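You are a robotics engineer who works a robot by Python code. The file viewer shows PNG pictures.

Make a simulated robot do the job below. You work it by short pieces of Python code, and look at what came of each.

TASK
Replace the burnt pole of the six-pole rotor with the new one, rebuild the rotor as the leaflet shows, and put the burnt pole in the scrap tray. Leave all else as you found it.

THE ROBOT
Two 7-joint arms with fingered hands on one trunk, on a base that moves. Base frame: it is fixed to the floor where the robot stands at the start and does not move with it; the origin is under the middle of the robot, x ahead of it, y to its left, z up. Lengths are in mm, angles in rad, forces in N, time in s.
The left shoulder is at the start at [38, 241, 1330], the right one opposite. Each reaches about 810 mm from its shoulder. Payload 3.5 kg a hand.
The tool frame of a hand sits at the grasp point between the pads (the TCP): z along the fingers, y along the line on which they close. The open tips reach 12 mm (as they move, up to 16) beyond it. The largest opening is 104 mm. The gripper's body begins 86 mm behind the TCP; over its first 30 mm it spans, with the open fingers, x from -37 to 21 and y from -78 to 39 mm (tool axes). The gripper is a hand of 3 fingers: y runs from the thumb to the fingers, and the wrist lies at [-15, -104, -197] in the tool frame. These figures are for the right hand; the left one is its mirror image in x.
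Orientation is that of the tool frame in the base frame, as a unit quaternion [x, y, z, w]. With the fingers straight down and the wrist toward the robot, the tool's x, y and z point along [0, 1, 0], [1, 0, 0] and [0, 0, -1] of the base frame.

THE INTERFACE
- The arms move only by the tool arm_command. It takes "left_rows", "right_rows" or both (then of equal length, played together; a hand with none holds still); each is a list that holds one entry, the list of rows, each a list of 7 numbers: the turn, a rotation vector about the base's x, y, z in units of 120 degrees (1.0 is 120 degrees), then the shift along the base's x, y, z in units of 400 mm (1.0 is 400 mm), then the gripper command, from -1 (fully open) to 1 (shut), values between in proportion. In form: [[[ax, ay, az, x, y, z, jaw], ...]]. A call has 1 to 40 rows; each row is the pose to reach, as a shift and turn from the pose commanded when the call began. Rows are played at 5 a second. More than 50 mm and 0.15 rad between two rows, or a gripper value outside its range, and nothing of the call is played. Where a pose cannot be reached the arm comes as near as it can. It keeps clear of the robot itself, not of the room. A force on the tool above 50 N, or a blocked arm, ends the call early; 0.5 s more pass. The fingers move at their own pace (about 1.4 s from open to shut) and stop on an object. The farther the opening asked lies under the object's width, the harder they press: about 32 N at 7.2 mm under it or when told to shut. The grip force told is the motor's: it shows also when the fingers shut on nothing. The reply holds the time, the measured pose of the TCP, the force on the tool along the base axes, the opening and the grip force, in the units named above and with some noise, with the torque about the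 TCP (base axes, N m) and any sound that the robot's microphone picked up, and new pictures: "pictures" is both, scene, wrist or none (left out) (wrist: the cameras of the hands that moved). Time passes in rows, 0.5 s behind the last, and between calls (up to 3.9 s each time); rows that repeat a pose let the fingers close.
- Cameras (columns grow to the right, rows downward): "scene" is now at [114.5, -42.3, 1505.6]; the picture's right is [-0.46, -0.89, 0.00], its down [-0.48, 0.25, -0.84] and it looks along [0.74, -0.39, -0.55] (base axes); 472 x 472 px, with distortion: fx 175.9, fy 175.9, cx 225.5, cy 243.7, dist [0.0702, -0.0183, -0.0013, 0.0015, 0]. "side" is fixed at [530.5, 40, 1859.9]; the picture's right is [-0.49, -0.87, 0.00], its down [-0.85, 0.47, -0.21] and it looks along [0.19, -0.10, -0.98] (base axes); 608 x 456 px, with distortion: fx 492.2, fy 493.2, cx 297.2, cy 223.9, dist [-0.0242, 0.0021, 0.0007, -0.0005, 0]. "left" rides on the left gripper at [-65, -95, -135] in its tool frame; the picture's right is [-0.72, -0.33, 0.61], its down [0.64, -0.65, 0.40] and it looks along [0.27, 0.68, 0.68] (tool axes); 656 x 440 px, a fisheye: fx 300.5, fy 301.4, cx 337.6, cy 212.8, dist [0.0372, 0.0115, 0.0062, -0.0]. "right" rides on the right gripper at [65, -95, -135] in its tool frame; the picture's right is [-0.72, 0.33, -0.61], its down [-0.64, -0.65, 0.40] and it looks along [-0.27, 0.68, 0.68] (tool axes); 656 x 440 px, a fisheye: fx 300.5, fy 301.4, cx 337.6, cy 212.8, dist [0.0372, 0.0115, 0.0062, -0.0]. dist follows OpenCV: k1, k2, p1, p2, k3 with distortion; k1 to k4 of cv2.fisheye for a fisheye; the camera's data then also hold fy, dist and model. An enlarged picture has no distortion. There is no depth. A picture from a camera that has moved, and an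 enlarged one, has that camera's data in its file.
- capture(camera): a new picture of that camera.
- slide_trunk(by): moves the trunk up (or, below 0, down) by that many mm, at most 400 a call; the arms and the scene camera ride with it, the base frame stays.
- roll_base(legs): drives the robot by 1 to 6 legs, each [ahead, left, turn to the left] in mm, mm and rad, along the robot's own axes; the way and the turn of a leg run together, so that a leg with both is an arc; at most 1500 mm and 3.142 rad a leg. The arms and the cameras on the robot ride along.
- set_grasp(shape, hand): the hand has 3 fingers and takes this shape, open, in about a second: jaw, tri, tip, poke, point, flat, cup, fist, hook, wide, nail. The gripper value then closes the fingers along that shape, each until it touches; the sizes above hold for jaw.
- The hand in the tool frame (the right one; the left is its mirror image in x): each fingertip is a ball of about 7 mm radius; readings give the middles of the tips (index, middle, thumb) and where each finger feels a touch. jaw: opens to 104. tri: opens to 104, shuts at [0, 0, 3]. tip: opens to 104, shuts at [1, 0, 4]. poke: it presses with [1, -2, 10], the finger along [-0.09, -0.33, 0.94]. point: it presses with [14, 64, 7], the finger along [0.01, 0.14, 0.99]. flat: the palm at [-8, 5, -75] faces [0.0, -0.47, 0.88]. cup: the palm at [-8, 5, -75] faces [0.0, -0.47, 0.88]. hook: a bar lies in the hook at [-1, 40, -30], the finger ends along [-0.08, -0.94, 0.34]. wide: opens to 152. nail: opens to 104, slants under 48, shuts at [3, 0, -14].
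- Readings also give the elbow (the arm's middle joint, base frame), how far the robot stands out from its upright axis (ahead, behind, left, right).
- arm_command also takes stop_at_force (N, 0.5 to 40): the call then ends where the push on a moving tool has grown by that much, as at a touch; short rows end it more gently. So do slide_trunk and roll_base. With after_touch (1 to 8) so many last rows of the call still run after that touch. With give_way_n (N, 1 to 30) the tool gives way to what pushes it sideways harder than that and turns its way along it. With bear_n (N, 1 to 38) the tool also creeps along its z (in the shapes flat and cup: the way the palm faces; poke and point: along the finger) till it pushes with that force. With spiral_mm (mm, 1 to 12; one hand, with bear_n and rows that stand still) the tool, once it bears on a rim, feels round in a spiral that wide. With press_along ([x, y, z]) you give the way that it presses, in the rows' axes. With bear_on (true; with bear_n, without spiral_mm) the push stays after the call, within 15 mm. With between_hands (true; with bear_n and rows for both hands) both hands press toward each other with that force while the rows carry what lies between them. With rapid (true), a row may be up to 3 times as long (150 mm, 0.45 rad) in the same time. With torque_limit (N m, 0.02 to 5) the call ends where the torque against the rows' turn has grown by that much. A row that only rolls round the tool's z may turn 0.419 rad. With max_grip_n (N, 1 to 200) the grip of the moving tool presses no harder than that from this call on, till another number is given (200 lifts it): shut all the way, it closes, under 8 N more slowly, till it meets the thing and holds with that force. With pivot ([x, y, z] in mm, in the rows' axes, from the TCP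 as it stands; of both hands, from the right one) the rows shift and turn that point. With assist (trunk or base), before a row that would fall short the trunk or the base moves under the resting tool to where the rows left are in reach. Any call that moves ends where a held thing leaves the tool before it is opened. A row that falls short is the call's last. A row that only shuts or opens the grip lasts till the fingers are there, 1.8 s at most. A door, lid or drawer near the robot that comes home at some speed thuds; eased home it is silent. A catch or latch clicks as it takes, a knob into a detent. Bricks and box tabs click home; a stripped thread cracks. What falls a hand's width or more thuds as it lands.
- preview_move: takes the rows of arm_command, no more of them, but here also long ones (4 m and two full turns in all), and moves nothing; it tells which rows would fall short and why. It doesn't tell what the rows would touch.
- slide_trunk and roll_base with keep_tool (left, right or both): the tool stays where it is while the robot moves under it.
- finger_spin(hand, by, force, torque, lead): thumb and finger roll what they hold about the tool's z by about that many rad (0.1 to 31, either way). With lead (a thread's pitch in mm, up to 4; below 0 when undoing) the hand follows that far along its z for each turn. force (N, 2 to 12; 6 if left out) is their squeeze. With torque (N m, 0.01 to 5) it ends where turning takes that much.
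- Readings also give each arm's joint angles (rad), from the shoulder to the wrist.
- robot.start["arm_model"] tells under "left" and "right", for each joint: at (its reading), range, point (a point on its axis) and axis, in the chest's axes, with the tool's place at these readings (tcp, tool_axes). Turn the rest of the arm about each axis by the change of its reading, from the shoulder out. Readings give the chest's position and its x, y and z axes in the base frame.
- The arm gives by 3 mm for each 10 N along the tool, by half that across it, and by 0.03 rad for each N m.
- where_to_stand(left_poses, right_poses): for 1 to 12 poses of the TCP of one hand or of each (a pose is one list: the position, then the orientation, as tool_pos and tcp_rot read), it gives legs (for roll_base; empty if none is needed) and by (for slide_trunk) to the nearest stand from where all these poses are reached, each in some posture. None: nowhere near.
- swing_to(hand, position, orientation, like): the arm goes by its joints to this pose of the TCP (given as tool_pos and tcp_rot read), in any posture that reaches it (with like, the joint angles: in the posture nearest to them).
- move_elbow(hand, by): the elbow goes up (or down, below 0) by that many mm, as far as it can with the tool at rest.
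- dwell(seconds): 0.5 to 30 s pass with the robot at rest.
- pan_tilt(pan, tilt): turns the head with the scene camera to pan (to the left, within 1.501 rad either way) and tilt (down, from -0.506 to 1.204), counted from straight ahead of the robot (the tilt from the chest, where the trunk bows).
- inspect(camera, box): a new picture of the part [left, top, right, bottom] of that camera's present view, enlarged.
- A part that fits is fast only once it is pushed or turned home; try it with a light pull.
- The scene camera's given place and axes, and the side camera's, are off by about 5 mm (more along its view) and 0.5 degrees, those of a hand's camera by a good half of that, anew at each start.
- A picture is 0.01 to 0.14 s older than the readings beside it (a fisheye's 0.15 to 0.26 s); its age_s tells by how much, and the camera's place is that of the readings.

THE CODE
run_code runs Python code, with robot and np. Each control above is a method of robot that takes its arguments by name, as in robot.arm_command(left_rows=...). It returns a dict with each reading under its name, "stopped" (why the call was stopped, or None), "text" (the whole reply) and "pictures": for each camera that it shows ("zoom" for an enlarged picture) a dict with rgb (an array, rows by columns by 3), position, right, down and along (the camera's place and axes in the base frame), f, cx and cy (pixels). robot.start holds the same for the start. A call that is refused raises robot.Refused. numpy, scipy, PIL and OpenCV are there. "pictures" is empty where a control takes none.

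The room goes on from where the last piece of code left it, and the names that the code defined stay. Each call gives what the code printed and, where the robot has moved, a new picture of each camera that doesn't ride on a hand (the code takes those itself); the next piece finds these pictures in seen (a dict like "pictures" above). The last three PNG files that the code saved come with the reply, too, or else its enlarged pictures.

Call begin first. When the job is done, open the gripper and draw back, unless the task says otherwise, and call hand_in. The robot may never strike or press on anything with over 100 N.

Request:
begin()

```text
The code runs in /workdir/runs/start0.
t: 0.0
left_tool_pos: [423.7, 122.0, 1080.6]
left_tcp_rot: [0.707, 0.707, 0.0, 0.0]
left_force: [-0.1, -1.1, -0.2]
left_moment: [0.02, 0.02, 0.0]
left_finger_gap: 104.0
left_grip_force: 0.1
left_shape: jaw
left_fingertips: [[-6.3, 58.2, 2.4], [10.9, 59.1, 4.4], [-0.1, -59.5, 2.4]]
left_joint angles: [0.485, 0.136, -0.489, 2.246, 0.021, -1.995, 0.513]
left_elbow: [189.3, 268.5, 1068.6]
right_tool_pos: [429.0, -297.2, 1123.4]
right_tcp_rot: [0.707, 0.707, 0.001, 0.0]
right_force: [0.8, -0.1, 0.6]
right_moment: [-0.01, -0.01, -0.05]
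right_finger_gap: 103.4
right_grip_force: 0.1
right_shape: jaw
right_fingertips: [[6.5, 58.1, 2.3], [-11.2, 58.3, 4.1], [-0.4, -59.3, 1.9]]
right_joint angles: [0.564, 0.979, -0.335, 2.276, 0.826, -1.63, 0.747]
right_elbow: [147.5, -485.9, 1194.1]
trunk travel left (down, up): [-426.0, 329.0]
robot x, y, heading: [-2.5, -3.4, 0.0]
stands out: [505.0, 240.0, 335.0, 563.0]
chest position: [17.2, -1.0, 1330.9]
chest axes: [[0.9988, 0.0, -0.0492], [0.0, 1.0, 0.0], [0.0492, 0.0, 0.9988]]
head pan, tilt: [-0.478, 0.578]
at 0 s; pictures: scene, side
```

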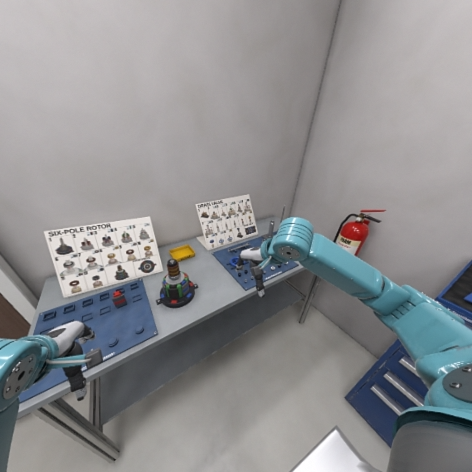

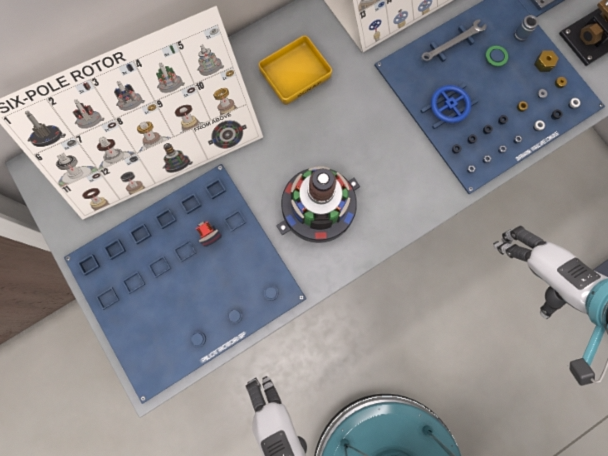

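```python
from PIL import Image
import cv2
print(robot.start.keys())
def save(p,name,scale=1):
    im=Image.fromarray(np.asarray(p['rgb']).astype(np.uint8))
    if scale!=1: im=im.resize((int(im.width*scale),int(im.height*scale)),Image.LANCZOS)
    im.save(name)
r=robot.inspect(camera='side',box=[0,0,270,225]); print(r['text']); z=r['pictures']['zoom']; print({k:v for k,v in z.items() if k!='rgb'}, z['rgb'].shape); save(z,'a.png')
r=robot.inspect(camera='scene',box=[35,205,175,310]); save(r['pictures']['zoom'],'b.png')
r=robot.inspect(camera='side',box=[265,150,375,255]); save(r['pictures']['zoom'],'c.png')
```

```text
dict_keys(['stopped', 'text', 't', 'left_tool_pos', 'left_tcp_rot', 'left_force', 'left_moment', 'left_finger_gap', 'left_grip_force', 'left_shape', 'left_fingertips', 'left_joint angles', 'left_elbow', 'right_tool_pos', 'right_tcp_rot', 'right_force', 'right_moment', 'right_finger_gap', 'right_grip_force', 'right_shape', 'right_fingertips', 'right_joint angles', 'right_elbow', 'trunk travel left (down, up)', 'robot x, y, heading', 'stands out', 'chest position', 'chest axes', 'head pan, tilt', 'pictures', 'arm_model'])
1.99 times; it has an f, cx and cy of its own
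{'position': array([ 530.5,   40. , 1859.9]), 'right': array([-0.4857, -0.8741,  0.    ]), 'down': array([-0.8542,  0.4747, -0.2121]), 'along': array([ 0.1854, -0.103 , -0.9773]), 'f': 981.9, 'cx': 631.3, 'cy': 452.1, 'age_s': 0.025} (454, 608, 3)
at 0 s; pictures: a.png, b.png, c.png
```

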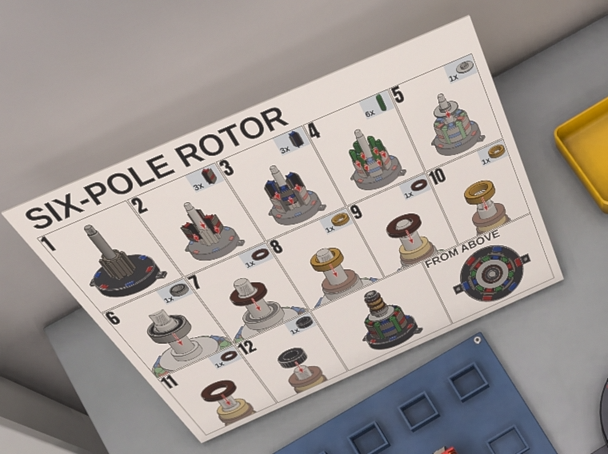

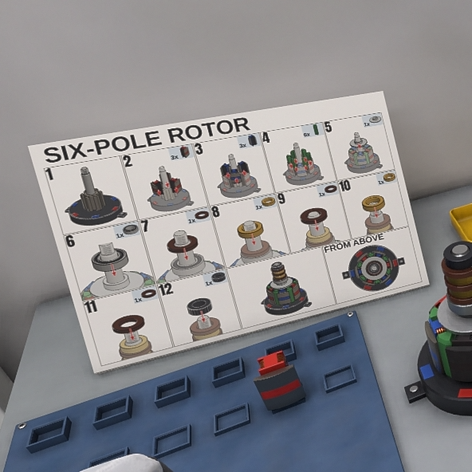

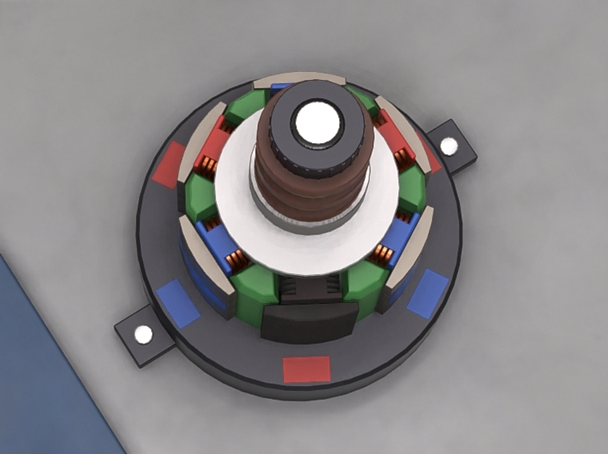

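```python
r=robot.inspect(camera='side',box=[10,75,120,160]); save(r['pictures']['zoom'],'a.png',1.5)
r=robot.inspect(camera='side',box=[105,25,235,115]); save(r['pictures']['zoom'],'b.png',1.5)
r=robot.inspect(camera='side',box=[40,125,160,220]); save(r['pictures']['zoom'],'c.png',1.5)
```

```text
at 0 s; pictures: a.png, b.png, c.png
```

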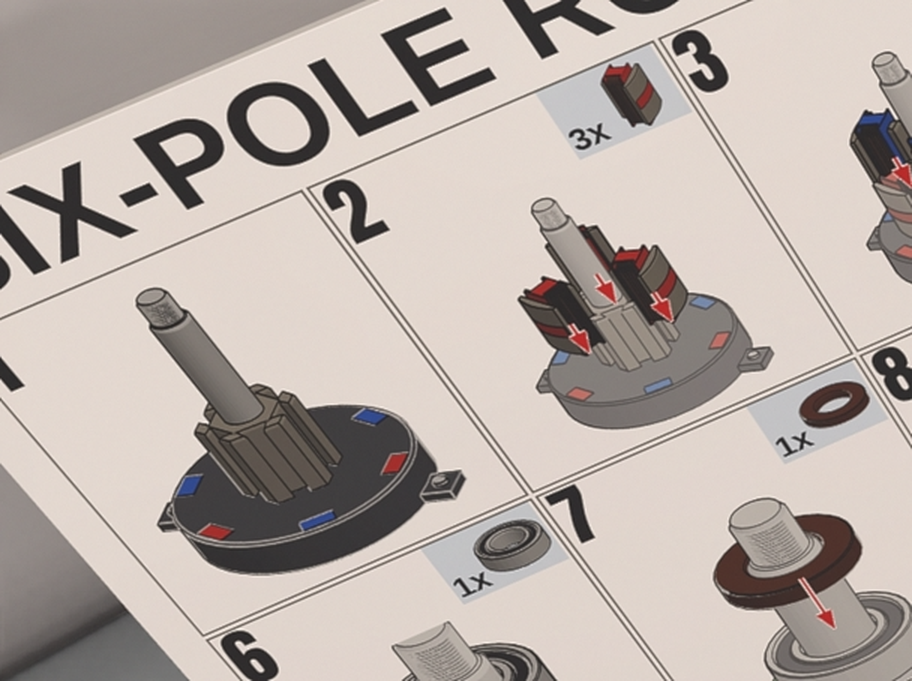

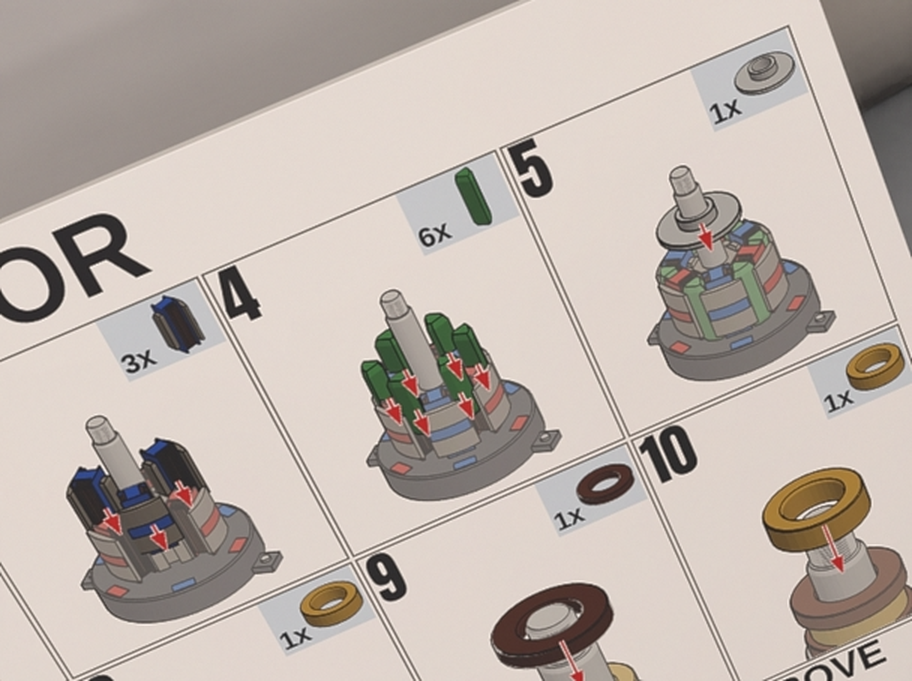

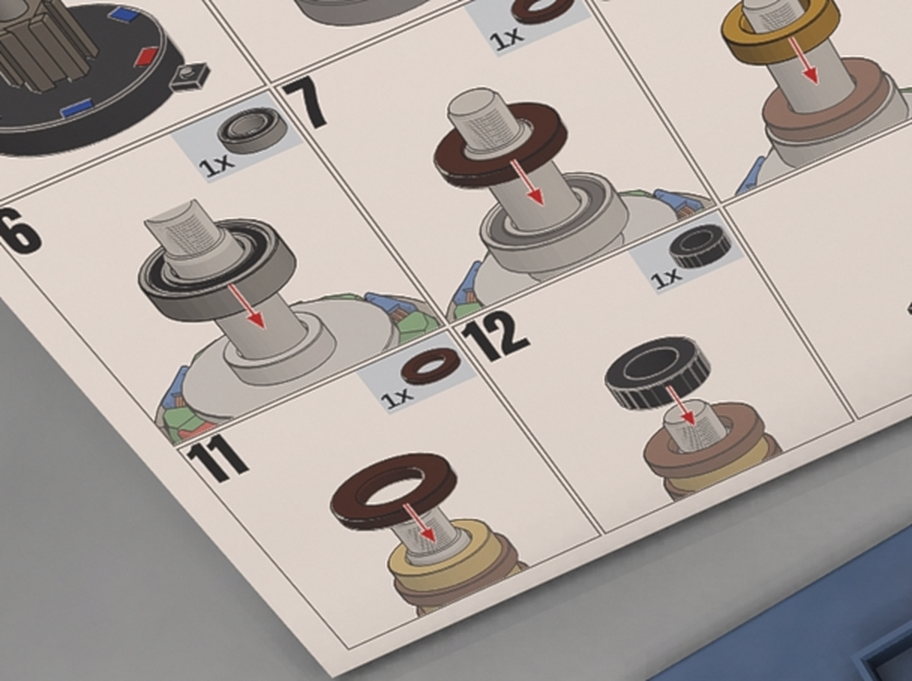

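```python
r=robot.inspect(camera='side',box=[140,75,260,185]); save(r['pictures']['zoom'],'a.png',1.5)
r=robot.inspect(camera='side',box=[55,160,315,410]); save(r['pictures']['zoom'],'b.png',1.5)
r=robot.inspect(camera='scene',box=[145,250,205,315]); save(r['pictures']['zoom'],'c.png',1.5)
print(robot.start['arm_model'])
```

```text
{'left': {'at': [0.4845, 0.13666, -0.48782, 2.24554, 0.02164, -1.99578, 0.51365], 'range': [[-1.15192, 2.96706], [-0.40143, 2.56563], [-2.56563, 2.56563], [0.03491, 2.51327], [-2.86234, 2.86234], [-2.00713, 2.00713], [-3.00197, 3.00197]], 'point': [[20.0, 173.5, 0.0], [20.0, 240.5, 0.0], [61.7, 252.8, -79.3], [182.5, 268.3, -254.2], [238.1, 223.1, -194.0], [303.5, 138.3, -37.9], [338.8, 138.3, -80.1]], 'axis': [[0.0, -1.0, 0.0], [0.8849, 0.0, 0.4657], [-0.4614, -0.1362, 0.8767], [-0.3588, -0.8751, -0.3247], [-0.3454, 0.4477, -0.8248], [-0.3775, -0.8709, -0.3146], [-0.6404, 0.0001, 0.7681]], 'slides': [False, False, False, False, False, False, False], 'tcp': [417.6, 123.2, -229.8], 'tool_axes': [[0.0001, 1.0, 0.0], [0.9988, -0.0001, 0.0492], [0.0492, 0.0, -0.9988]]}, 'right': {'at': [0.56409, 0.97965, -0.33458, 2.27661, 0.82606, -1.62944, 0.7463], 'range': [[-1.15192, 2.96706], [-0.40143, 2.56563], [-2.56563, 2.56563], [0.03491, 2.51327], [-2.86234, 2.86234], [-2.00713, 2.00713], [-3.00197, 3.00197]], 'point': [[20.0, -173.5, 0.0], [20.0, -240.5, 0.0], [47.0, -315.7, -42.6], [137.0, -485.7, -134.1], [207.9, -440.1, -93.5], [307.3, -311.7, 3.9], [342.6, -311.8, -38.3]], 'axis': [[0.0, -1.0, 0.0], [-0.845, 0.0, -0.5347], [0.2979, -0.8304, -0.4709], [-0.1418, -0.5263, 0.8384], [0.5252, 0.6779, 0.5144], [0.5208, -0.7341, 0.4357], [0.6411, -0.0006, -0.7675]], 'slides': [False, False, False, False, False, False, False], 'tcp': [421.5, -296.8, -187.9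], 'tool_axes': [[0.0003, 1.0, -0.0006], [0.9987, -0.0002, 0.0501], [0.0501, -0.0006, -0.9987]]}}
at 0 s; pictures: a.png, b.png, c.png
```

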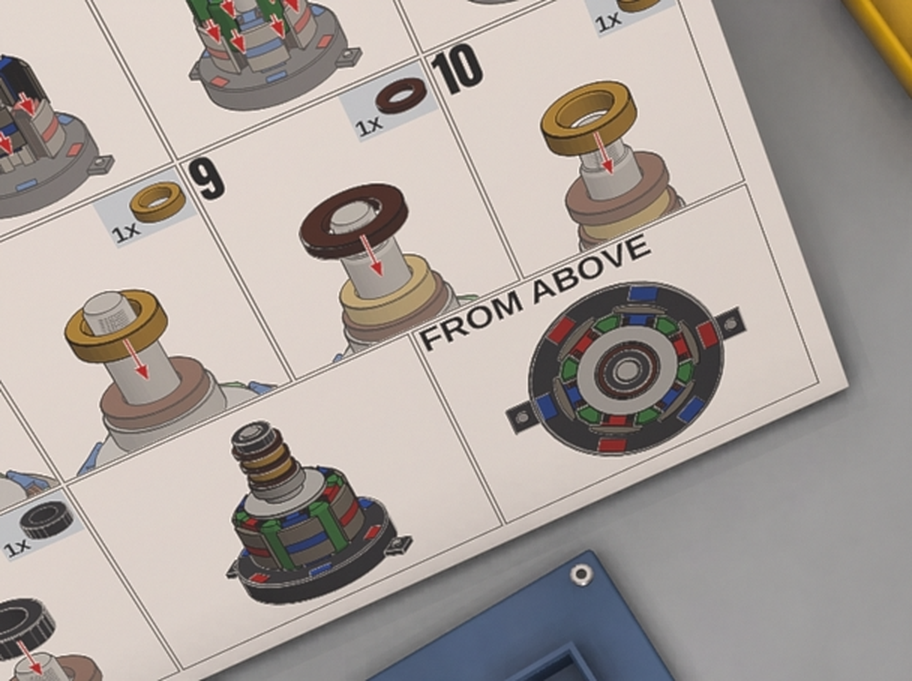

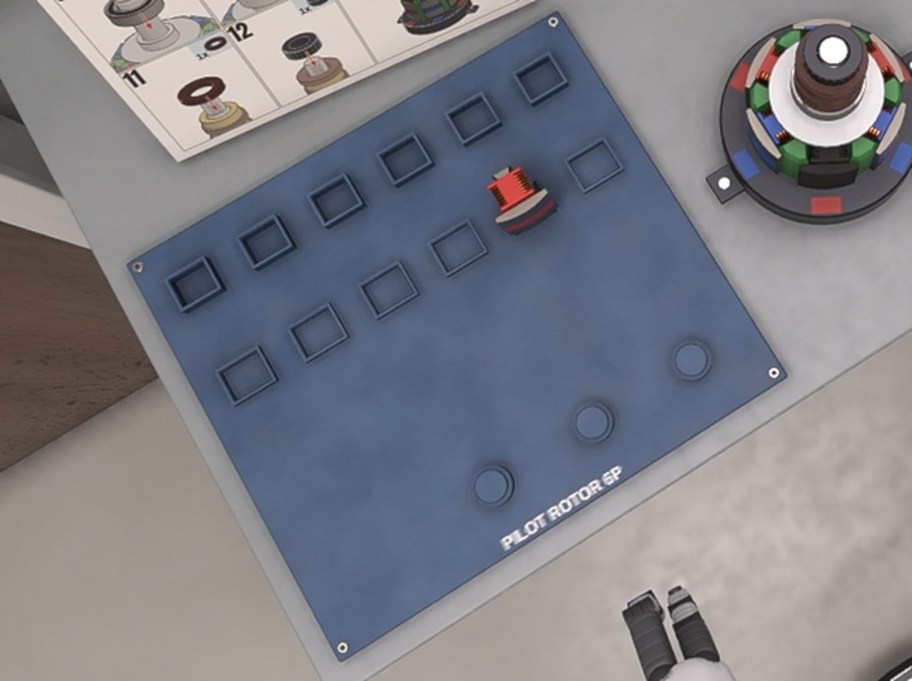

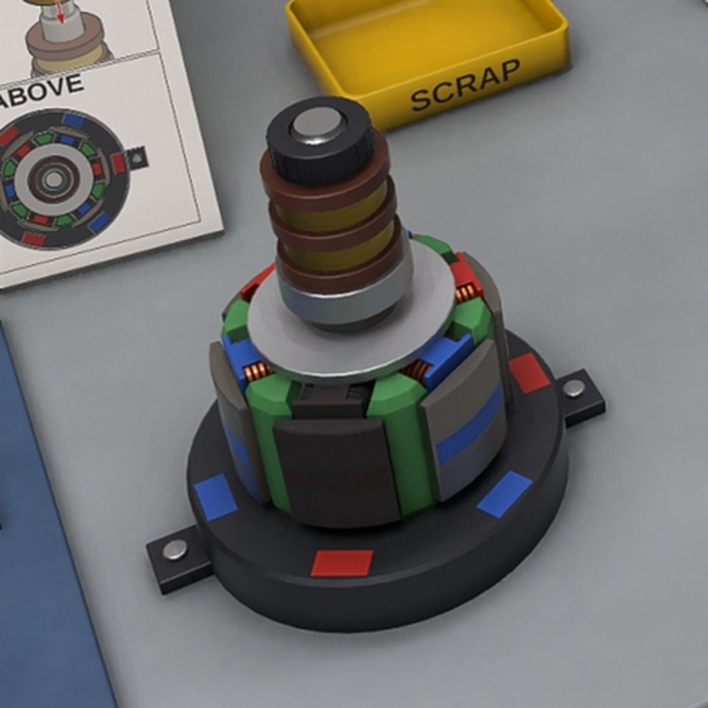

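```python
import time
from scipy.spatial.transform import Rotation as R
np.set_printoptions(precision=2,suppress=True,linewidth=160)
for k,v in robot.start['pictures'].items(): print(k,{a:b for a,b in v.items() if a!='rgb'})
def ray(p,u,v):
    f=p['f']; fy=p.get('fy',f)
    if 'dist' in p and p.get('dist') is not None:
        K=np.array([[f,0,p['cx']],[0,fy,p['cy']],[0,0,1.]])
        pt=np.array([[[u,v]]],float)
        if 'fish' in str(p.get('model','')):
            x,y=cv2.fisheye.undistortPoints(pt,K,np.array(p['dist'],float)[:4])[0,0]
        else:
            x,y=cv2.undistortPoints(pt,K,np.array(p['dist'],float))[0,0]
    else:
        x=(u-p['cx'])/f; y=(v-p['cy'])/fy
    d=np.array(p['right'])*x+np.array(p['down'])*y+np.array(p['along'])
    return np.array(p['position'],float), d/np.linalg.norm(d)
def proj(p,X):
    X=np.atleast_2d(np.array(X,float))-np.array(p['position'])
    c=np.stack([X@np.array(p['right']),X@np.array(p['down']),X@np.array(p['along'])],1)
    f=p['f']; fy=p.get('fy',f)
    K=np.array([[f,0,p['cx']],[0,fy,p['cy']],[0,0,1.]])
    if 'dist' in p and p.get('dist') is not None:
        if 'fish' in str(p.get('model','')):
            o,_=cv2.fisheye.projectPoints(c.reshape(-1,1,3),np.zeros(3),np.zeros(3),K,np.array(p['dist'],float)[:4])
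        else:
            o,_=cv2.projectPoints(c,np.zeros(3),np.zeros(3),K,np.array(p['dist'],float))
        return o.reshape(-1,2)
    return np.stack([c[:,0]/c[:,2]*f+p['cx'],c[:,1]/c[:,2]*fy+p['cy']],1)
def onz(p,u,v,z):
    o,d=ray(p,u,v); return o+d*(z-o[2])/d[2]
def tri(*obs):
    A=np.zeros((3,3));b=np.zeros(3);rs=[]
    for p,u,v in obs:
        o,d=ray(p,u,v);M=np.eye(3)-np.outer(d,d);A+=M;b+=M@o;rs.append((o,M))
    X=np.linalg.solve(A,b)
    return X,[round(float(np.linalg.norm(M@(X-o))),2) for o,M in rs]
zs=robot.inspect(camera='side',box=[265,150,375,255])['pictures']['zoom']
zc=robot.inspect(camera='scene',box=[145,250,205,315])['pictures']['zoom']
print('top',tri((zs,317,122),(zc,316/1.5,125/1.5)))
print('boltL',tri((zs,143,334),(zc,175/1.5,549/1.5)))
print('boltR',tri((zs,449,146),(zc,574/1.5,387/1.5)))
print('red',tri((zs,306,369),(zc,342/1.5,563/1.5)))
print('blueL',tri((zs,178,304),(zc,215/1.5,497/1.5)))
print('blueR',tri((zs,427,294),(zc,505/1.5,494/1.5)))
```

```text
scene {'position': array([ 114.5,  -42.3, 1505.6]), 'right': array([-0.46, -0.89,  0.  ]), 'down': array([-0.48,  0.25, -0.84]), 'along': array([ 0.74, -0.39, -0.55]), 'f': 175.9, 'cx': 225.5, 'cy': 243.7, 'fy': 175.9, 'dist': array([ 0.07, -0.02, -0.  ,  0.  ,  0.  ]), 'model': 'radial', 'age_s': 0.021}
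right {'position': array([ 333.8, -232.1, 1258. ]), 'right': array([ 0.32, -0.72,  0.62]), 'down': array([-0.65, -0.64, -0.4 ]), 'along': array([ 0.68, -0.27, -0.68]), 'f': 300.5, 'cx': 337.6, 'cy': 212.8, 'fy': 301.4, 'dist': array([ 0.04,  0.01,  0.01, -0.  ]), 'model': 'fisheye', 'age_s': 0.236}
left {'position': array([ 328.1,   59.6, 1216.3]), 'right': array([-0.33, -0.72, -0.61]), 'down': array([-0.65,  0.64, -0.4 ]), 'along': array([ 0.68,  0.27, -0.68]), 'f': 300.5, 'cx': 337.6, 'cy': 212.8, 'fy': 301.4, 'dist': array([ 0.04,  0.01,  0.01, -0.  ]), 'model': 'fisheye', 'age_s': 0.166}
side {'position': array([ 530.5,   40. , 1859.9]), 'right': array([-0.49, -0.87,  0.  ]), 'down': array([-0.85,  0.47, -0.21]), 'along': array([ 0.19, -0.1 , -0.98]), 'f': 492.2, 'cx': 297.2, 'cy': 223.9, 'fy': 493.2, 'dist': array([-0.02,  0.  ,  0.  , -0.  ,  0.  ]), 'model': 'radial', 'age_s': 0.025}
top (array([ 734.57, -117.57, 1039.46]), [7.68, 7.68])
boltL (array([728.56, -28.03, 852.35]), [8.77, 8.77])
boltR (array([ 739.42, -205.4 ,  851.37]), [8.39, 8.39])
red (array([673.12, -86.26, 870.87]), [8.19, 8.19])
blueL (array([729.4 , -48.09, 872.48]), [8.64, 8.64])
blueR (array([ 677.19, -154.83,  870.44]), [7.89, 7.89])
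at 0 s; pictures: 011_zoom.png, 012_zoom.png
```

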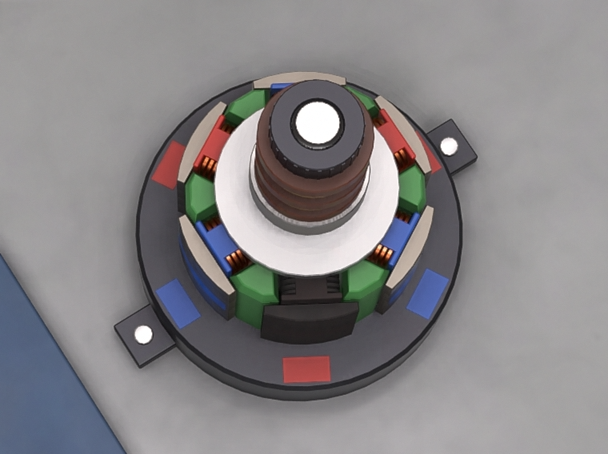

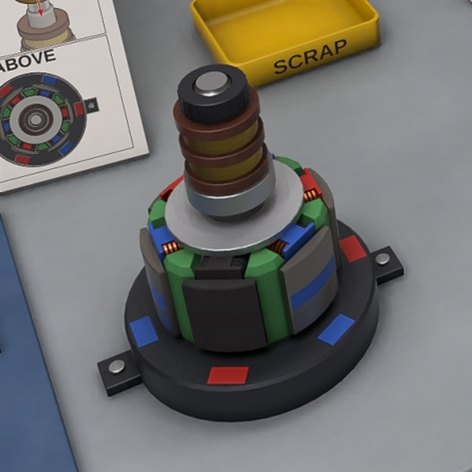

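```python
S=robot.start['pictures']['side']; C=robot.start['pictures']['scene']
zt=843
for n,(u,v) in dict(edge1=(141,416),edge2=(400,250),edge3=(600,128),matFL=(141,404),matFR=(307,298),matBR=(221,164),matBL=(64,257),peg1=(198,339),peg2=(235,316),peg3=(271,293),newpole=(208,236),pk1=(88,264),pk6=(215,188),sp1=(108,298),sp6=(235,221),tray=(296,70),leafL=(83,219),leafR=(262,137)).items():
    print(n,onz(S,u,v,zt))
save(robot.start['pictures']['right'],'a.png');save(robot.start['pictures']['left'],'b.png')
r=robot.inspect(camera='scene',box=[0,200,330,472]); save(r['pictures']['zoom'],'c.png',2)
```

```text
edge1 [536.25 386.7  843.  ]
edge2 [ 570.19 -228.16  843.  ]
edge3 [ 586.36 -764.65  843.  ]
matFL [556.47 377.06 843.  ]
matFR [578.21  -9.46 843.  ]
matBR [920.07  12.98 843.  ]
matBL [898.8  393.84 843.  ]
peg1 [613.48 222.59 843.  ]
peg2 [617.7  136.23 843.  ]
peg3 [622.95  50.15 843.  ]
newpole [791.86 109.48 843.  ]
pk1 [860.74 355.52 843.  ]
pk6 [878.13  48.97 843.  ]
sp1 [776.38 347.93 843.  ]
sp6 [792.86  44.88 843.  ]
tray [1037.23 -238.51  843.  ]
leafL [954.13 325.82 843.  ]
leafR [931.74 -94.35 843.  ]
at 0 s; pictures: a.png, b.png, c.png
```

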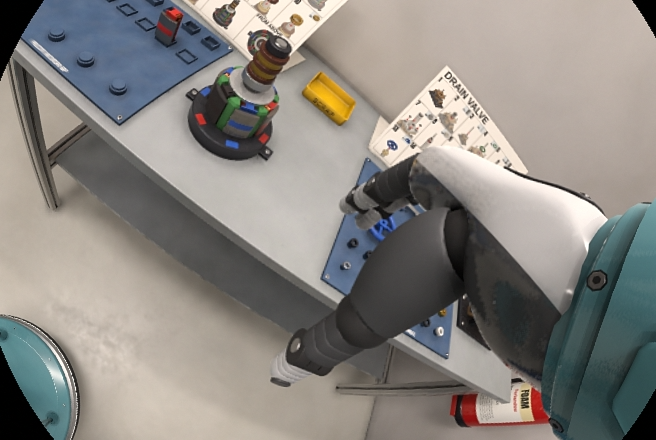

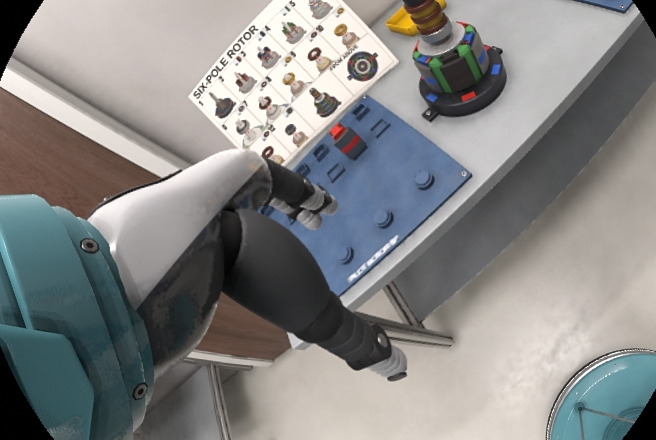

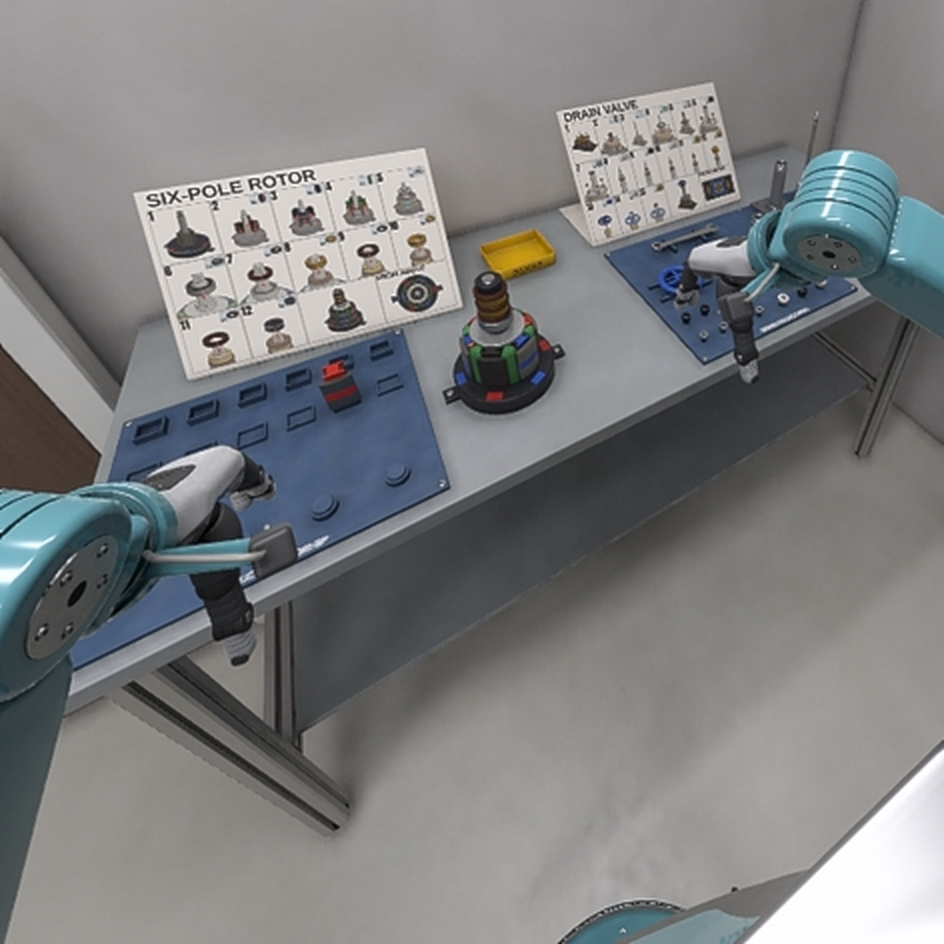

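```python
zc2=r['pictures']['zoom']
for n,(u,v) in dict(footfront=(335,830),footfront2=(352,815),rleg=(860,457),lleg=(290,752)).items(): print(n,onz(zc2,u/2,v/2,0))
QD=[0.70711,0.70711,0,0]
def P(x,y,z,q=QD): return [x,y,z]+list(q)
r=robot.where_to_stand(left_poses=[P(735,-117,1120),P(735,-117,930),P(620,50,860),P(615,222,860),P(792,110,890),P(878,50,900)])
print(r['text'])
r=robot.where_to_stand(right_poses=[P(735,-117,1120),P(735,-117,930),P(620,50,860),P(615,222,860),P(792,110,890),P(878,50,900)])
print(r['text'])
r=robot.dwell(seconds=0.5); print(r['text'])
r=robot.dwell(seconds=0.5); print(r['text'])
print(r['left_tcp_rot'], type(r['left_tcp_rot']), repr(r['left_tool_pos']))
```

```text
footfront [564.05 390.9    0.  ]
footfront2 [570.25 361.29   0.  ]
rleg [  666.33 -1097.2      0.  ]
lleg [726.68 472.4    0.  ]
legs: [[300.0, -75.0, 0.0]]
by: -100.0
legs: [[225.0, 150.0, 0.0]]
by: -200.0
t: 0.5
left_tool_pos: [423.8, 122.0, 1080.6]
left_tcp_rot: [0.707, 0.707, 0.0, 0.0]
left_force: [0.2, -0.4, 0.6]
left_mean force: [-0.12, 0.1, 0.06]
left_moment: [0.0, 0.02, -0.04]
left_finger_gap: 104.0
left_grip_force: 0.1
left_shape: jaw
left_fingertips: [[-6.3, 58.2, 2.4], [10.9, 59.1, 4.4], [-0.1, -59.5, 2.4]]
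left_joint angles: [0.485, 0.136, -0.489, 2.246, 0.021, -1.995, 0.513]
left_elbow: [189.3, 268.5, 1068.6]
right_tool_pos: [429.0, -297.1, 1123.4]
right_tcp_rot: [0.707, 0.707, 0.001, 0.0]
right_force: [0.3, 0.6, 0.6]
right_mean force: [-0.13, 0.28, -0.2]
right_moment: [0.04, -0.01, 0.0]
right_finger_gap: 103.4
right_grip_force: 0.0
right_shape: jaw
right_fingertips: [[6.5, 58.1, 2.3], [-11.2, 58.3, 4.1], [-0.4, -59.3, 1.9]]
right_joint angles: [0.564, 0.979, -0.335, 2.276, 0.826, -1.63, 0.747]
right_elbow: [147.5, -485.9, 1194.1]
trunk travel left (down, up): [-426.0, 329.0]
robot x, y, heading: [-2.5, -3.4, 0.0]
stands out: [505.0, 240.0, 335.0, 563.0]
chest position: [17.2, -1.0, 1330.9]
chest axes: [[0.9988, 0.0, -0.0492], [0.0, 1.0, 0.0], [0.0492, 0.0, 0.9988]]
head pan, tilt: [-0.478, 0.578]
t: 1.0
left_tool_pos: [423.8, 122.0, 1080.6]
left_tcp_rot: [0.707, 0.707, 0.0, 0.0]
left_force: [0.5, 0.4, 0.0]
left_mean force: [0.25, -0.07, 0.31]
left_moment: [0.0, 0.0, 0.01]
left_finger_gap: 104.0
left_grip_force: 0.3
left_shape: jaw
left_fingertips: [[-6.3, 58.2, 2.4], [10.9, 59.1, 4.4], [-0.1, -59.5, 2.4]]
left_joint angles: [0.485, 0.136, -0.489, 2.246, 0.021, -1.995, 0.513]
left_elbow: [189.3, 268.5, 1068.6]
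right_tool_pos: [429.0, -297.2, 1123.4]
right_tcp_rot: [0.707, 0.707, 0.001, 0.0]
right_force: [0.2, -0.2, 0.1]
right_mean force: [-0.21, 0.01, -0.09]
right_moment: [-0.01, -0.01, 0.02]
right_finger_gap: 103.4
right_grip_force: 0.1
right_shape: jaw
right_fingertips: [[6.5, 58.1, 2.3], [-11.2, 58.3, 4.1], [-0.4, -59.3, 1.9]]
right_joint angles: [0.564, 0.979, -0.335, 2.276, 0.826, -1.63, 0.747]
right_elbow: [147.5, -485.9, 1194.1]
trunk travel left (down, up): [-426.0, 329.0]
robot x, y, heading: [-2.5, -3.4, 0.0]
stands out: [505.0, 240.0, 335.0, 563.0]
chest position: [17.2, -1.0, 1330.9]
chest axes: [[0.9988, 0.0, -0.0492], [0.0, 1.0, 0.0], [0.0492, 0.0, 0.9988]]
head pan, tilt: [-0.478, 0.578]
[0.707, 0.707, 0.0, 0.0] <class 'list'> [423.8, 122.0, 1080.6]
at 1 s; pictures: scene, side
```

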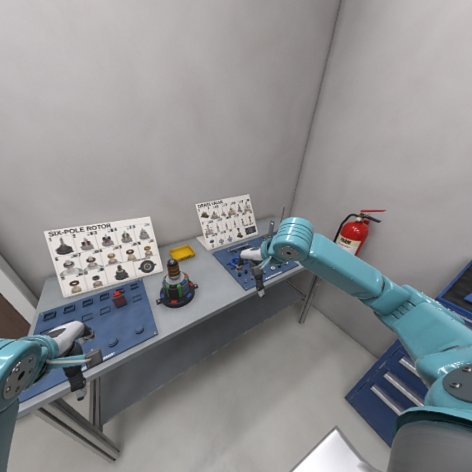

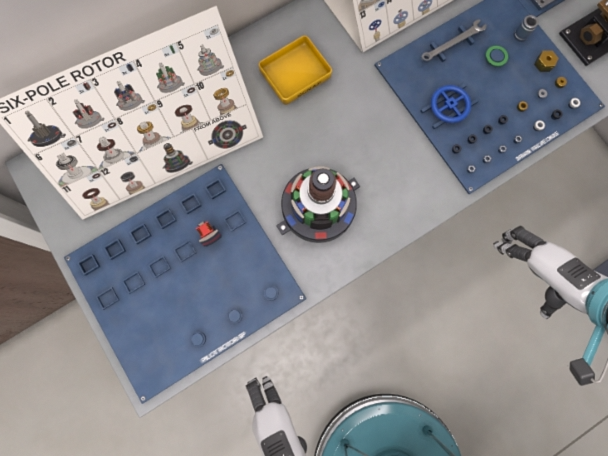

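```python
from scipy.optimize import least_squares
AM=robot.start['arm_model']
def fk_chest(hand,q):
    m=AM[hand]; Rm=np.eye(3); t=np.zeros(3); pts=[]
    for i in range(7):
        a=np.array(m['axis'][i]); a=a/np.linalg.norm(a); p=np.array(m['point'][i])
        pts.append(Rm@p+t)
        Ri=R.from_rotvec(a*(q[i]-m['at'][i])).as_matrix()
        t=Rm@(p-Ri@p)+t; Rm=Rm@Ri
    return Rm@np.array(m['tcp'])+t, Rm@np.array(m['tool_axes']).T, np.array(pts)
def fk(hand,q,cp,ca):
    p,Rt,pts=fk_chest(hand,q); A=np.array(ca).T
    return A@p+cp, A@Rt, pts@A.T+cp
r=robot.dwell(seconds=0.5)
print(fk('left',r['left_joint angles'],np.array(r['chest position']),r['chest axes']))
RD=np.array([[0,1,0],[1,0,0],[0,0,-1.]]).T
def Rdown(yaw_deg,pitch=0,roll=0):
    # yaw about base z; pitch>0: fingers lean away from the wrist side (about tool x)
    return R.from_euler('z',yaw_deg,degrees=True).as_matrix()@R.from_euler('y',-pitch,degrees=True).as_matrix()@R.from_euler('x',roll,degrees=True).as_matrix()@RD
def ik(hand,pos,Rt,cp,ca,q0=None):
    m=AM[hand]; lo,hi=np.array(m['range']).T
    if q0 is None: q0=np.array(m['at'])
    mid=(lo+hi)/2; half=(hi-lo)/2
    def f(q):
        p,Rr,_=fk(hand,q,cp,ca)
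        return np.r_[(p-pos),200*R.from_matrix(Rr@Rt.T).as_rotvec(),0.5*((q-mid)/half)**4]
    s=least_squares(f,np.clip(q0,lo+1e-3,hi-1e-3),bounds=(lo,hi))
    e=f(s.x); return s.x,np.linalg.norm(e[:6]),np.min(np.minimum(s.x-lo,hi-s.x))
ca=r['chest axes']
for bx,by,dz in [(250,-75,-50),(250,-120,0),(250,-120,-80),(280,-75,0)]:
    cp=np.array([17+bx,by,1331+dz]); print(bx,by,dz)
    for pos,yaw in [((735,-117,1120),-27),((735,-117,1030),-27),((700,-100,930),-27),((620,50,860),-27),((615,222,860),-27),((792,110,920),0),((878,50,900),0),((700,300,860),-27)]:
        q,e,mg=ik('left',np.array(pos,float),Rdown(yaw),cp,ca); print('  ',pos,q,round(e,1),round(mg,2))
```

```text
(array([ 423.08,  121.67, 1081.19]), array([[ 0.,  1.,  0.],
       [ 1., -0.,  0.],
       [ 0.,  0., -1.]]), array([[  37.18,  172.5 , 1329.92],
       [  37.18,  239.5 , 1329.92],
       [  74.97,  251.74, 1248.67],
       [ 187.1 ,  267.07, 1068.07],
       [ 245.49,  221.8 , 1125.52],
       [ 318.25,  136.94, 1278.29],
       [ 351.51,  136.88, 1234.47]]))
250 -75 -50
   (735, -117, 1120) [ 1.72  0.26 -1.57  1.7   1.12 -1.24  1.06] 0.0 0.66
   (735, -117, 1030) [ 1.44  0.26 -1.53  1.69  0.85 -1.23  1.05] 0.0 0.66
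   (700, -100, 930) [ 1.09  0.32 -1.46  1.76  0.53 -1.23  1.02] 0.0 0.72
   (620, 50, 860) [ 0.53  0.78 -1.14  2.11  0.3  -1.09  0.8 ] 0.0 0.4
   (615, 222, 860) [ 0.25  1.24 -0.84  2.06  0.65 -0.62  0.5 ] 0.0 0.46
   (792, 110, 920) [ 1.04  0.68 -1.29  1.66  0.56 -1.15  1.07] 0.0 0.85
   (878, 50, 900) [ 1.1   0.29 -1.24  1.06  0.57 -1.01  0.88] 0.0 0.69
   (700, 300, 860) [ 0.32  1.08 -0.59  1.62  1.2  -0.7  -0.22] 0.0 0.89
250 -120 0
   (735, -117, 1120) [ 1.55  0.41 -1.53  1.82  0.97 -1.23  1.02] 0.0 0.7
   (735, -117, 1030) [ 1.25  0.39 -1.46  1.75  0.71 -1.2   0.96] 0.0 0.76
   (700, -100, 930) [ 0.86  0.41 -1.31  1.75  0.41 -1.15  0.86] 0.0 0.76
   (620, 50, 860) [ 0.3   0.81 -0.95  1.97  0.3  -0.88  0.62] 0.0 0.54
   (615, 222, 860) [ 0.21  1.22 -0.87  1.83  0.77 -0.41  0.31] 0.0 0.68
   (792, 110, 920) [ 0.83  0.7  -1.12  1.56  0.49 -1.02  0.92] 0.0 0.96
   (878, 50, 900) [ 0.99  0.32 -1.15  0.95  0.54 -0.86  0.77] 0.0 0.72
   (700, 300, 860) [ 0.2   0.85 -0.27  1.35  1.25 -0.81 -0.64] 0.0 1.16
250 -120 -80
   (735, -117, 1120) [ 1.79  0.4  -1.55  1.79  1.21 -1.24  1.  ] 0.0 0.72
   (735, -117, 1030) [ 1.52  0.41 -1.53  1.81  0.95 -1.22  1.02] 0.0 0.7
   (700, -100, 930) [ 1.17  0.47 -1.47  1.9   0.62 -1.23  1.02] 0.0 0.61
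   (620, 50, 860) [ 0.57  0.96 -1.11  2.21  0.42 -1.04  0.78] 0.0 0.31
   (615, 222, 860) [ 0.26  1.42 -0.82  2.06  0.87 -0.5   0.38] 0.0 0.46
   (792, 110, 920) [ 1.09  0.81 -1.28  1.72  0.67 -1.13  1.  ] 0.0 0.79
   (878, 50, 900) [ 1.12  0.43 -1.21  1.19  0.65 -1.05  0.82] 0.0 0.83
   (700, 300, 860) [ 0.22  1.08 -0.35  1.58  1.33 -0.83 -0.41] 0.0 0.93
280 -75 0
   (735, -117, 1120) [ 1.61  0.28 -1.6   1.83  0.96 -1.26  1.18] 0.0 0.68
   (735, -117, 1030) [ 1.29  0.27 -1.54  1.77  0.68 -1.26  1.11] 0.0 0.68
   (700, -100, 930) [ 0.87  0.31 -1.4   1.76  0.34 -1.23  0.98] 0.0 0.71
   (620, 50, 860) [ 0.26  0.71 -1.    2.04  0.14 -1.    0.7 ] 0.0 0.47
   (615, 222, 860) [ 0.17  1.21 -0.92  1.99  0.41 -0.5   0.65] 0.0 0.52
   (792, 110, 920) [ 0.84  0.67 -1.21  1.69  0.4  -1.12  1.09] 0.0 0.83
   (878, 50, 900) [ 0.96  0.31 -1.2   1.12  0.44 -0.97  0.94] 0.0 0.71
   (700, 300, 860) [ 0.2   1.05 -0.6   1.59  1.17 -0.57 -0.26] 0.0 0.93
at 2 s; pictures: scene, side
```

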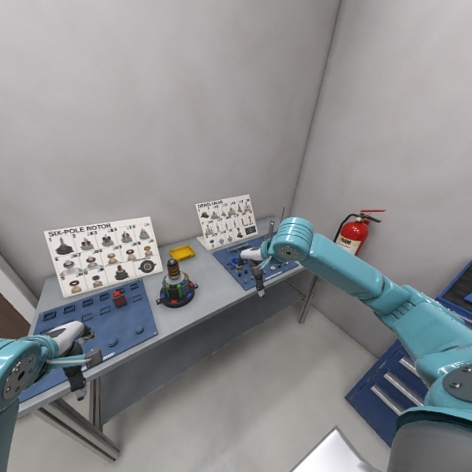

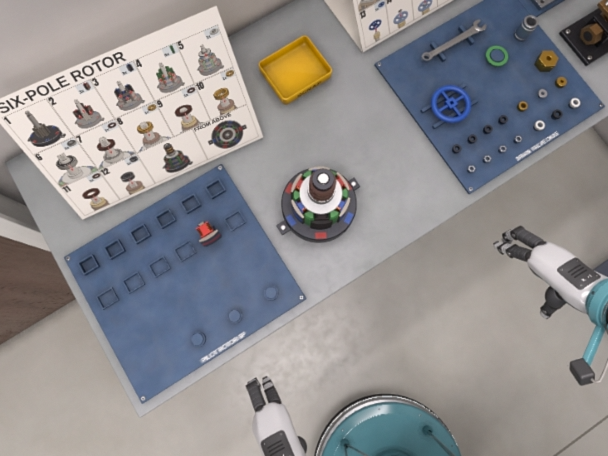

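```python
print(onz(C,345,398,0),onz(C,390,445,0),onz(C,440,297,900))
last={'r':r}
def upd(r):
    if 'left_tool_pos' in r: last['r']=r
    return r
def pose(h):
    r=last['r']; return np.array(r[h+'_tool_pos'],float), R.from_quat(r[h+'_tcp_rot']).as_matrix()
JAW={'left':-1.0,'right':-1.0}
def show(r,h='left'):
    p=np.array(r[h+'_tool_pos']); Rm=R.from_quat(r[h+'_tcp_rot']).as_matrix()
    yaw=np.degrees(np.arctan2(Rm[1,1],Rm[0,1]))
    print(f"t={r['t']} {h} pos={p} yaw={yaw:.1f} z={np.round(Rm[:,2],3).tolist()} F={r.get(h+'_mean force',r[h+'_force'])} M={r[h+'_moment']} gap={r[h+'_finger_gap']} grip={r[h+'_grip_force']} stop={r['stopped']}")
    known=('t:','left_','right_','trunk travel','robot x','stands out','chest ','head pan')
    for l in r['text'].split('\n'):
        if not l.startswith(known) or 'touch' in l and l.startswith(h): print('   |',l)
def mkrows(h,way,step=25,astep=0.1,hold=0,p0=None,R0=None):
    # way: list of (pos,Rm,jaw); relative to the measured pose
    if p0 is None: p0,R0=pose(h)
    rows=[]; pp,Rp=p0,R0
    for pos,Rm,jaw in way:
        pos=pp if pos is None else np.array(pos,float); Rm=Rp if Rm is None else Rm
        jaw=JAW[h] if jaw is None else jaw
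        rv=R.from_matrix(Rm@Rp.T).as_rotvec()
        n=max(1,int(np.ceil(np.linalg.norm(pos-pp)/step)),int(np.ceil(np.linalg.norm(rv)/astep)))
        for i in range(1,n+1):
            s=i/n; Ri=R.from_rotvec(rv*s).as_matrix()@Rp; pi=pp+(pos-pp)*s
            rows.append(list(R.from_matrix(Ri@R0.T).as_rotvec()/np.radians(120))+list((pi-p0)/400)+[float(jaw)])
        pp,Rp=pos,Rm
    rows+= [rows[-1]]*hold
    return [[float(x) for x in row] for row in rows]
def go(h,pos=None,Rm=None,jaw=None,step=25,astep=0.1,hold=0,quiet=False,way=None,**kw):
    if way is None: way=[(pos,Rm,jaw)]
    rows=mkrows(h,way,step,astep,hold)
    assert len(rows)<=40,len(rows)
    r=upd(robot.arm_command(**{h+'_rows':[rows]},**kw)); JAW[h]=rows[-1][6]
    if not quiet or r['stopped']: show(r,h)
    return r
def prev(h,way):
    rows=mkrows(h,way,step=60,astep=0.3); r=robot.preview_move(**{h+'_rows':[rows]}); print(r['text']); return r
go('left',[424,122,1140])
r=upd(robot.roll_base(legs=[[250,-110,0]])); print(r['text'])
```

```text
[ 167.62 -945.98    0.  ] [ -72.8  -969.72    0.  ] [  174.74 -1066.     900.  ]
t=2.6 left pos=[ 422.4  122.5 1139.8] yaw=0.0 z=[0.0, 0.0, -1.0] F=[-0.1, 1.7, 0.1] M=[0.01, -0.03, -0.01] gap=104.0 grip=0.1 stop=None
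   | left joints allow a turn about the tool's z of: [4.189, -2.094]
t: 4.9
left_tool_pos: [679.4, 12.0, 1140.2]
left_tcp_rot: [0.707, 0.708, 0.0, 0.0]
left_force: [-0.6, -0.2, 0.1]
left_moment: [0.02, 0.0, -0.01]
left_finger_gap: 104.0
left_grip_force: 0.0
left_shape: jaw
left_fingertips: [[-6.3, 58.2, 2.4], [10.9, 59.1, 4.4], [-0.1, -59.5, 2.4]]
left_joint angles: [0.972, 0.487, -0.831, 2.26, 0.593, -2.011, 1.087]
left_elbow: [524.5, 252.4, 1178.5]
right_tool_pos: [683.9, -408.0, 1123.3]
right_tcp_rot: [0.707, 0.708, 0.001, -0.001]
right_force: [-0.4, -0.2, -0.2]
right_moment: [0.01, -0.01, 0.0]
right_finger_gap: 103.4
right_grip_force: 0.1
right_shape: jaw
right_fingertips: [[6.5, 58.1, 2.3], [-11.2, 58.3, 4.1], [-0.4, -59.3, 1.9]]
right_joint angles: [0.565, 0.979, -0.335, 2.278, 0.826, -1.63, 0.747]
right_elbow: [403.6, -596.1, 1191.6]
trunk travel left (down, up): [-425.0, 329.0]
robot x, y, heading: [254.5, -112.3, 0.003]
stands out: [506.0, 240.0, 435.0, 563.0]
chest position: [271.1, -112.4, 1331.1]
chest axes: [[0.9988, 0.0017, -0.0496], [-0.0017, 1.0, 0.0001], [0.0496, 0.0, 0.9988]]
head pan, tilt: [-0.478, 0.578]
at 5 s; pictures: scene, side
```

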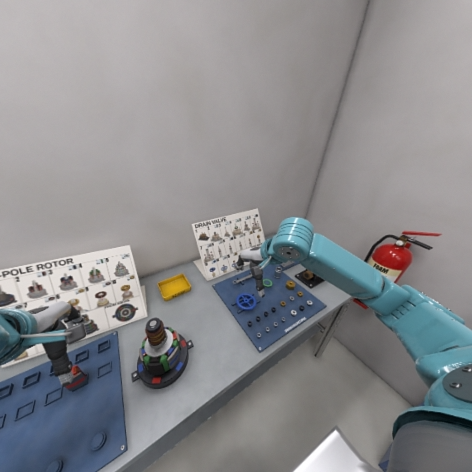

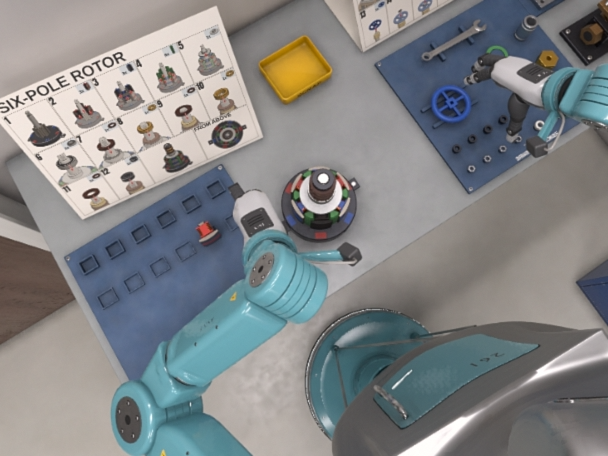

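```python
upd(robot.pan_tilt(pan=0.15,tilt=0.9))
def zoom(cam,X,rad,name=None,scale=1,full=None):
    # enlarged picture about the world point X with half-width rad (mm)
    if full is None: full=robot.capture(camera=cam)['pictures'][cam]
    u,v=proj(full,X)[0]; d=np.linalg.norm(np.array(X)-full['position'])
    H,W=full['rgb'].shape[:2]
    pr=rad/d*full['f']; a=W/H
    box=[max(0,u-pr*a),max(0,v-pr),min(W,u+pr*a),min(H,v+pr)]
    z=robot.inspect(camera=cam,box=[int(round(b)) for b in box])['pictures']['zoom']
    if name: save(z,name,scale)
    return z
r=go('left',[690,20,1140],Rdown(-27))
f=robot.capture(camera='left')['pictures']['left']; save(f,'a.png',1.5)
zl1=zoom('left',[735,-117,960],110,'b.png',1.5)
zc1=zoom('scene',[735,-117,960],110,'c.png',2)
```

```text
t=7.8 left pos=[ 690.2   20.3 1140.2] yaw=-27.0 z=[0.003, 0.002, -1.0] F=[0.1, 0.2, 0.6] M=[-0.01, 0.0, 0.0] gap=104.0 grip=0.1 stop=None
   | left joints allow a turn about the tool's z of: [3.665, -2.618]
at 8 s; pictures: scene, side, a.png, b.png, c.png
```

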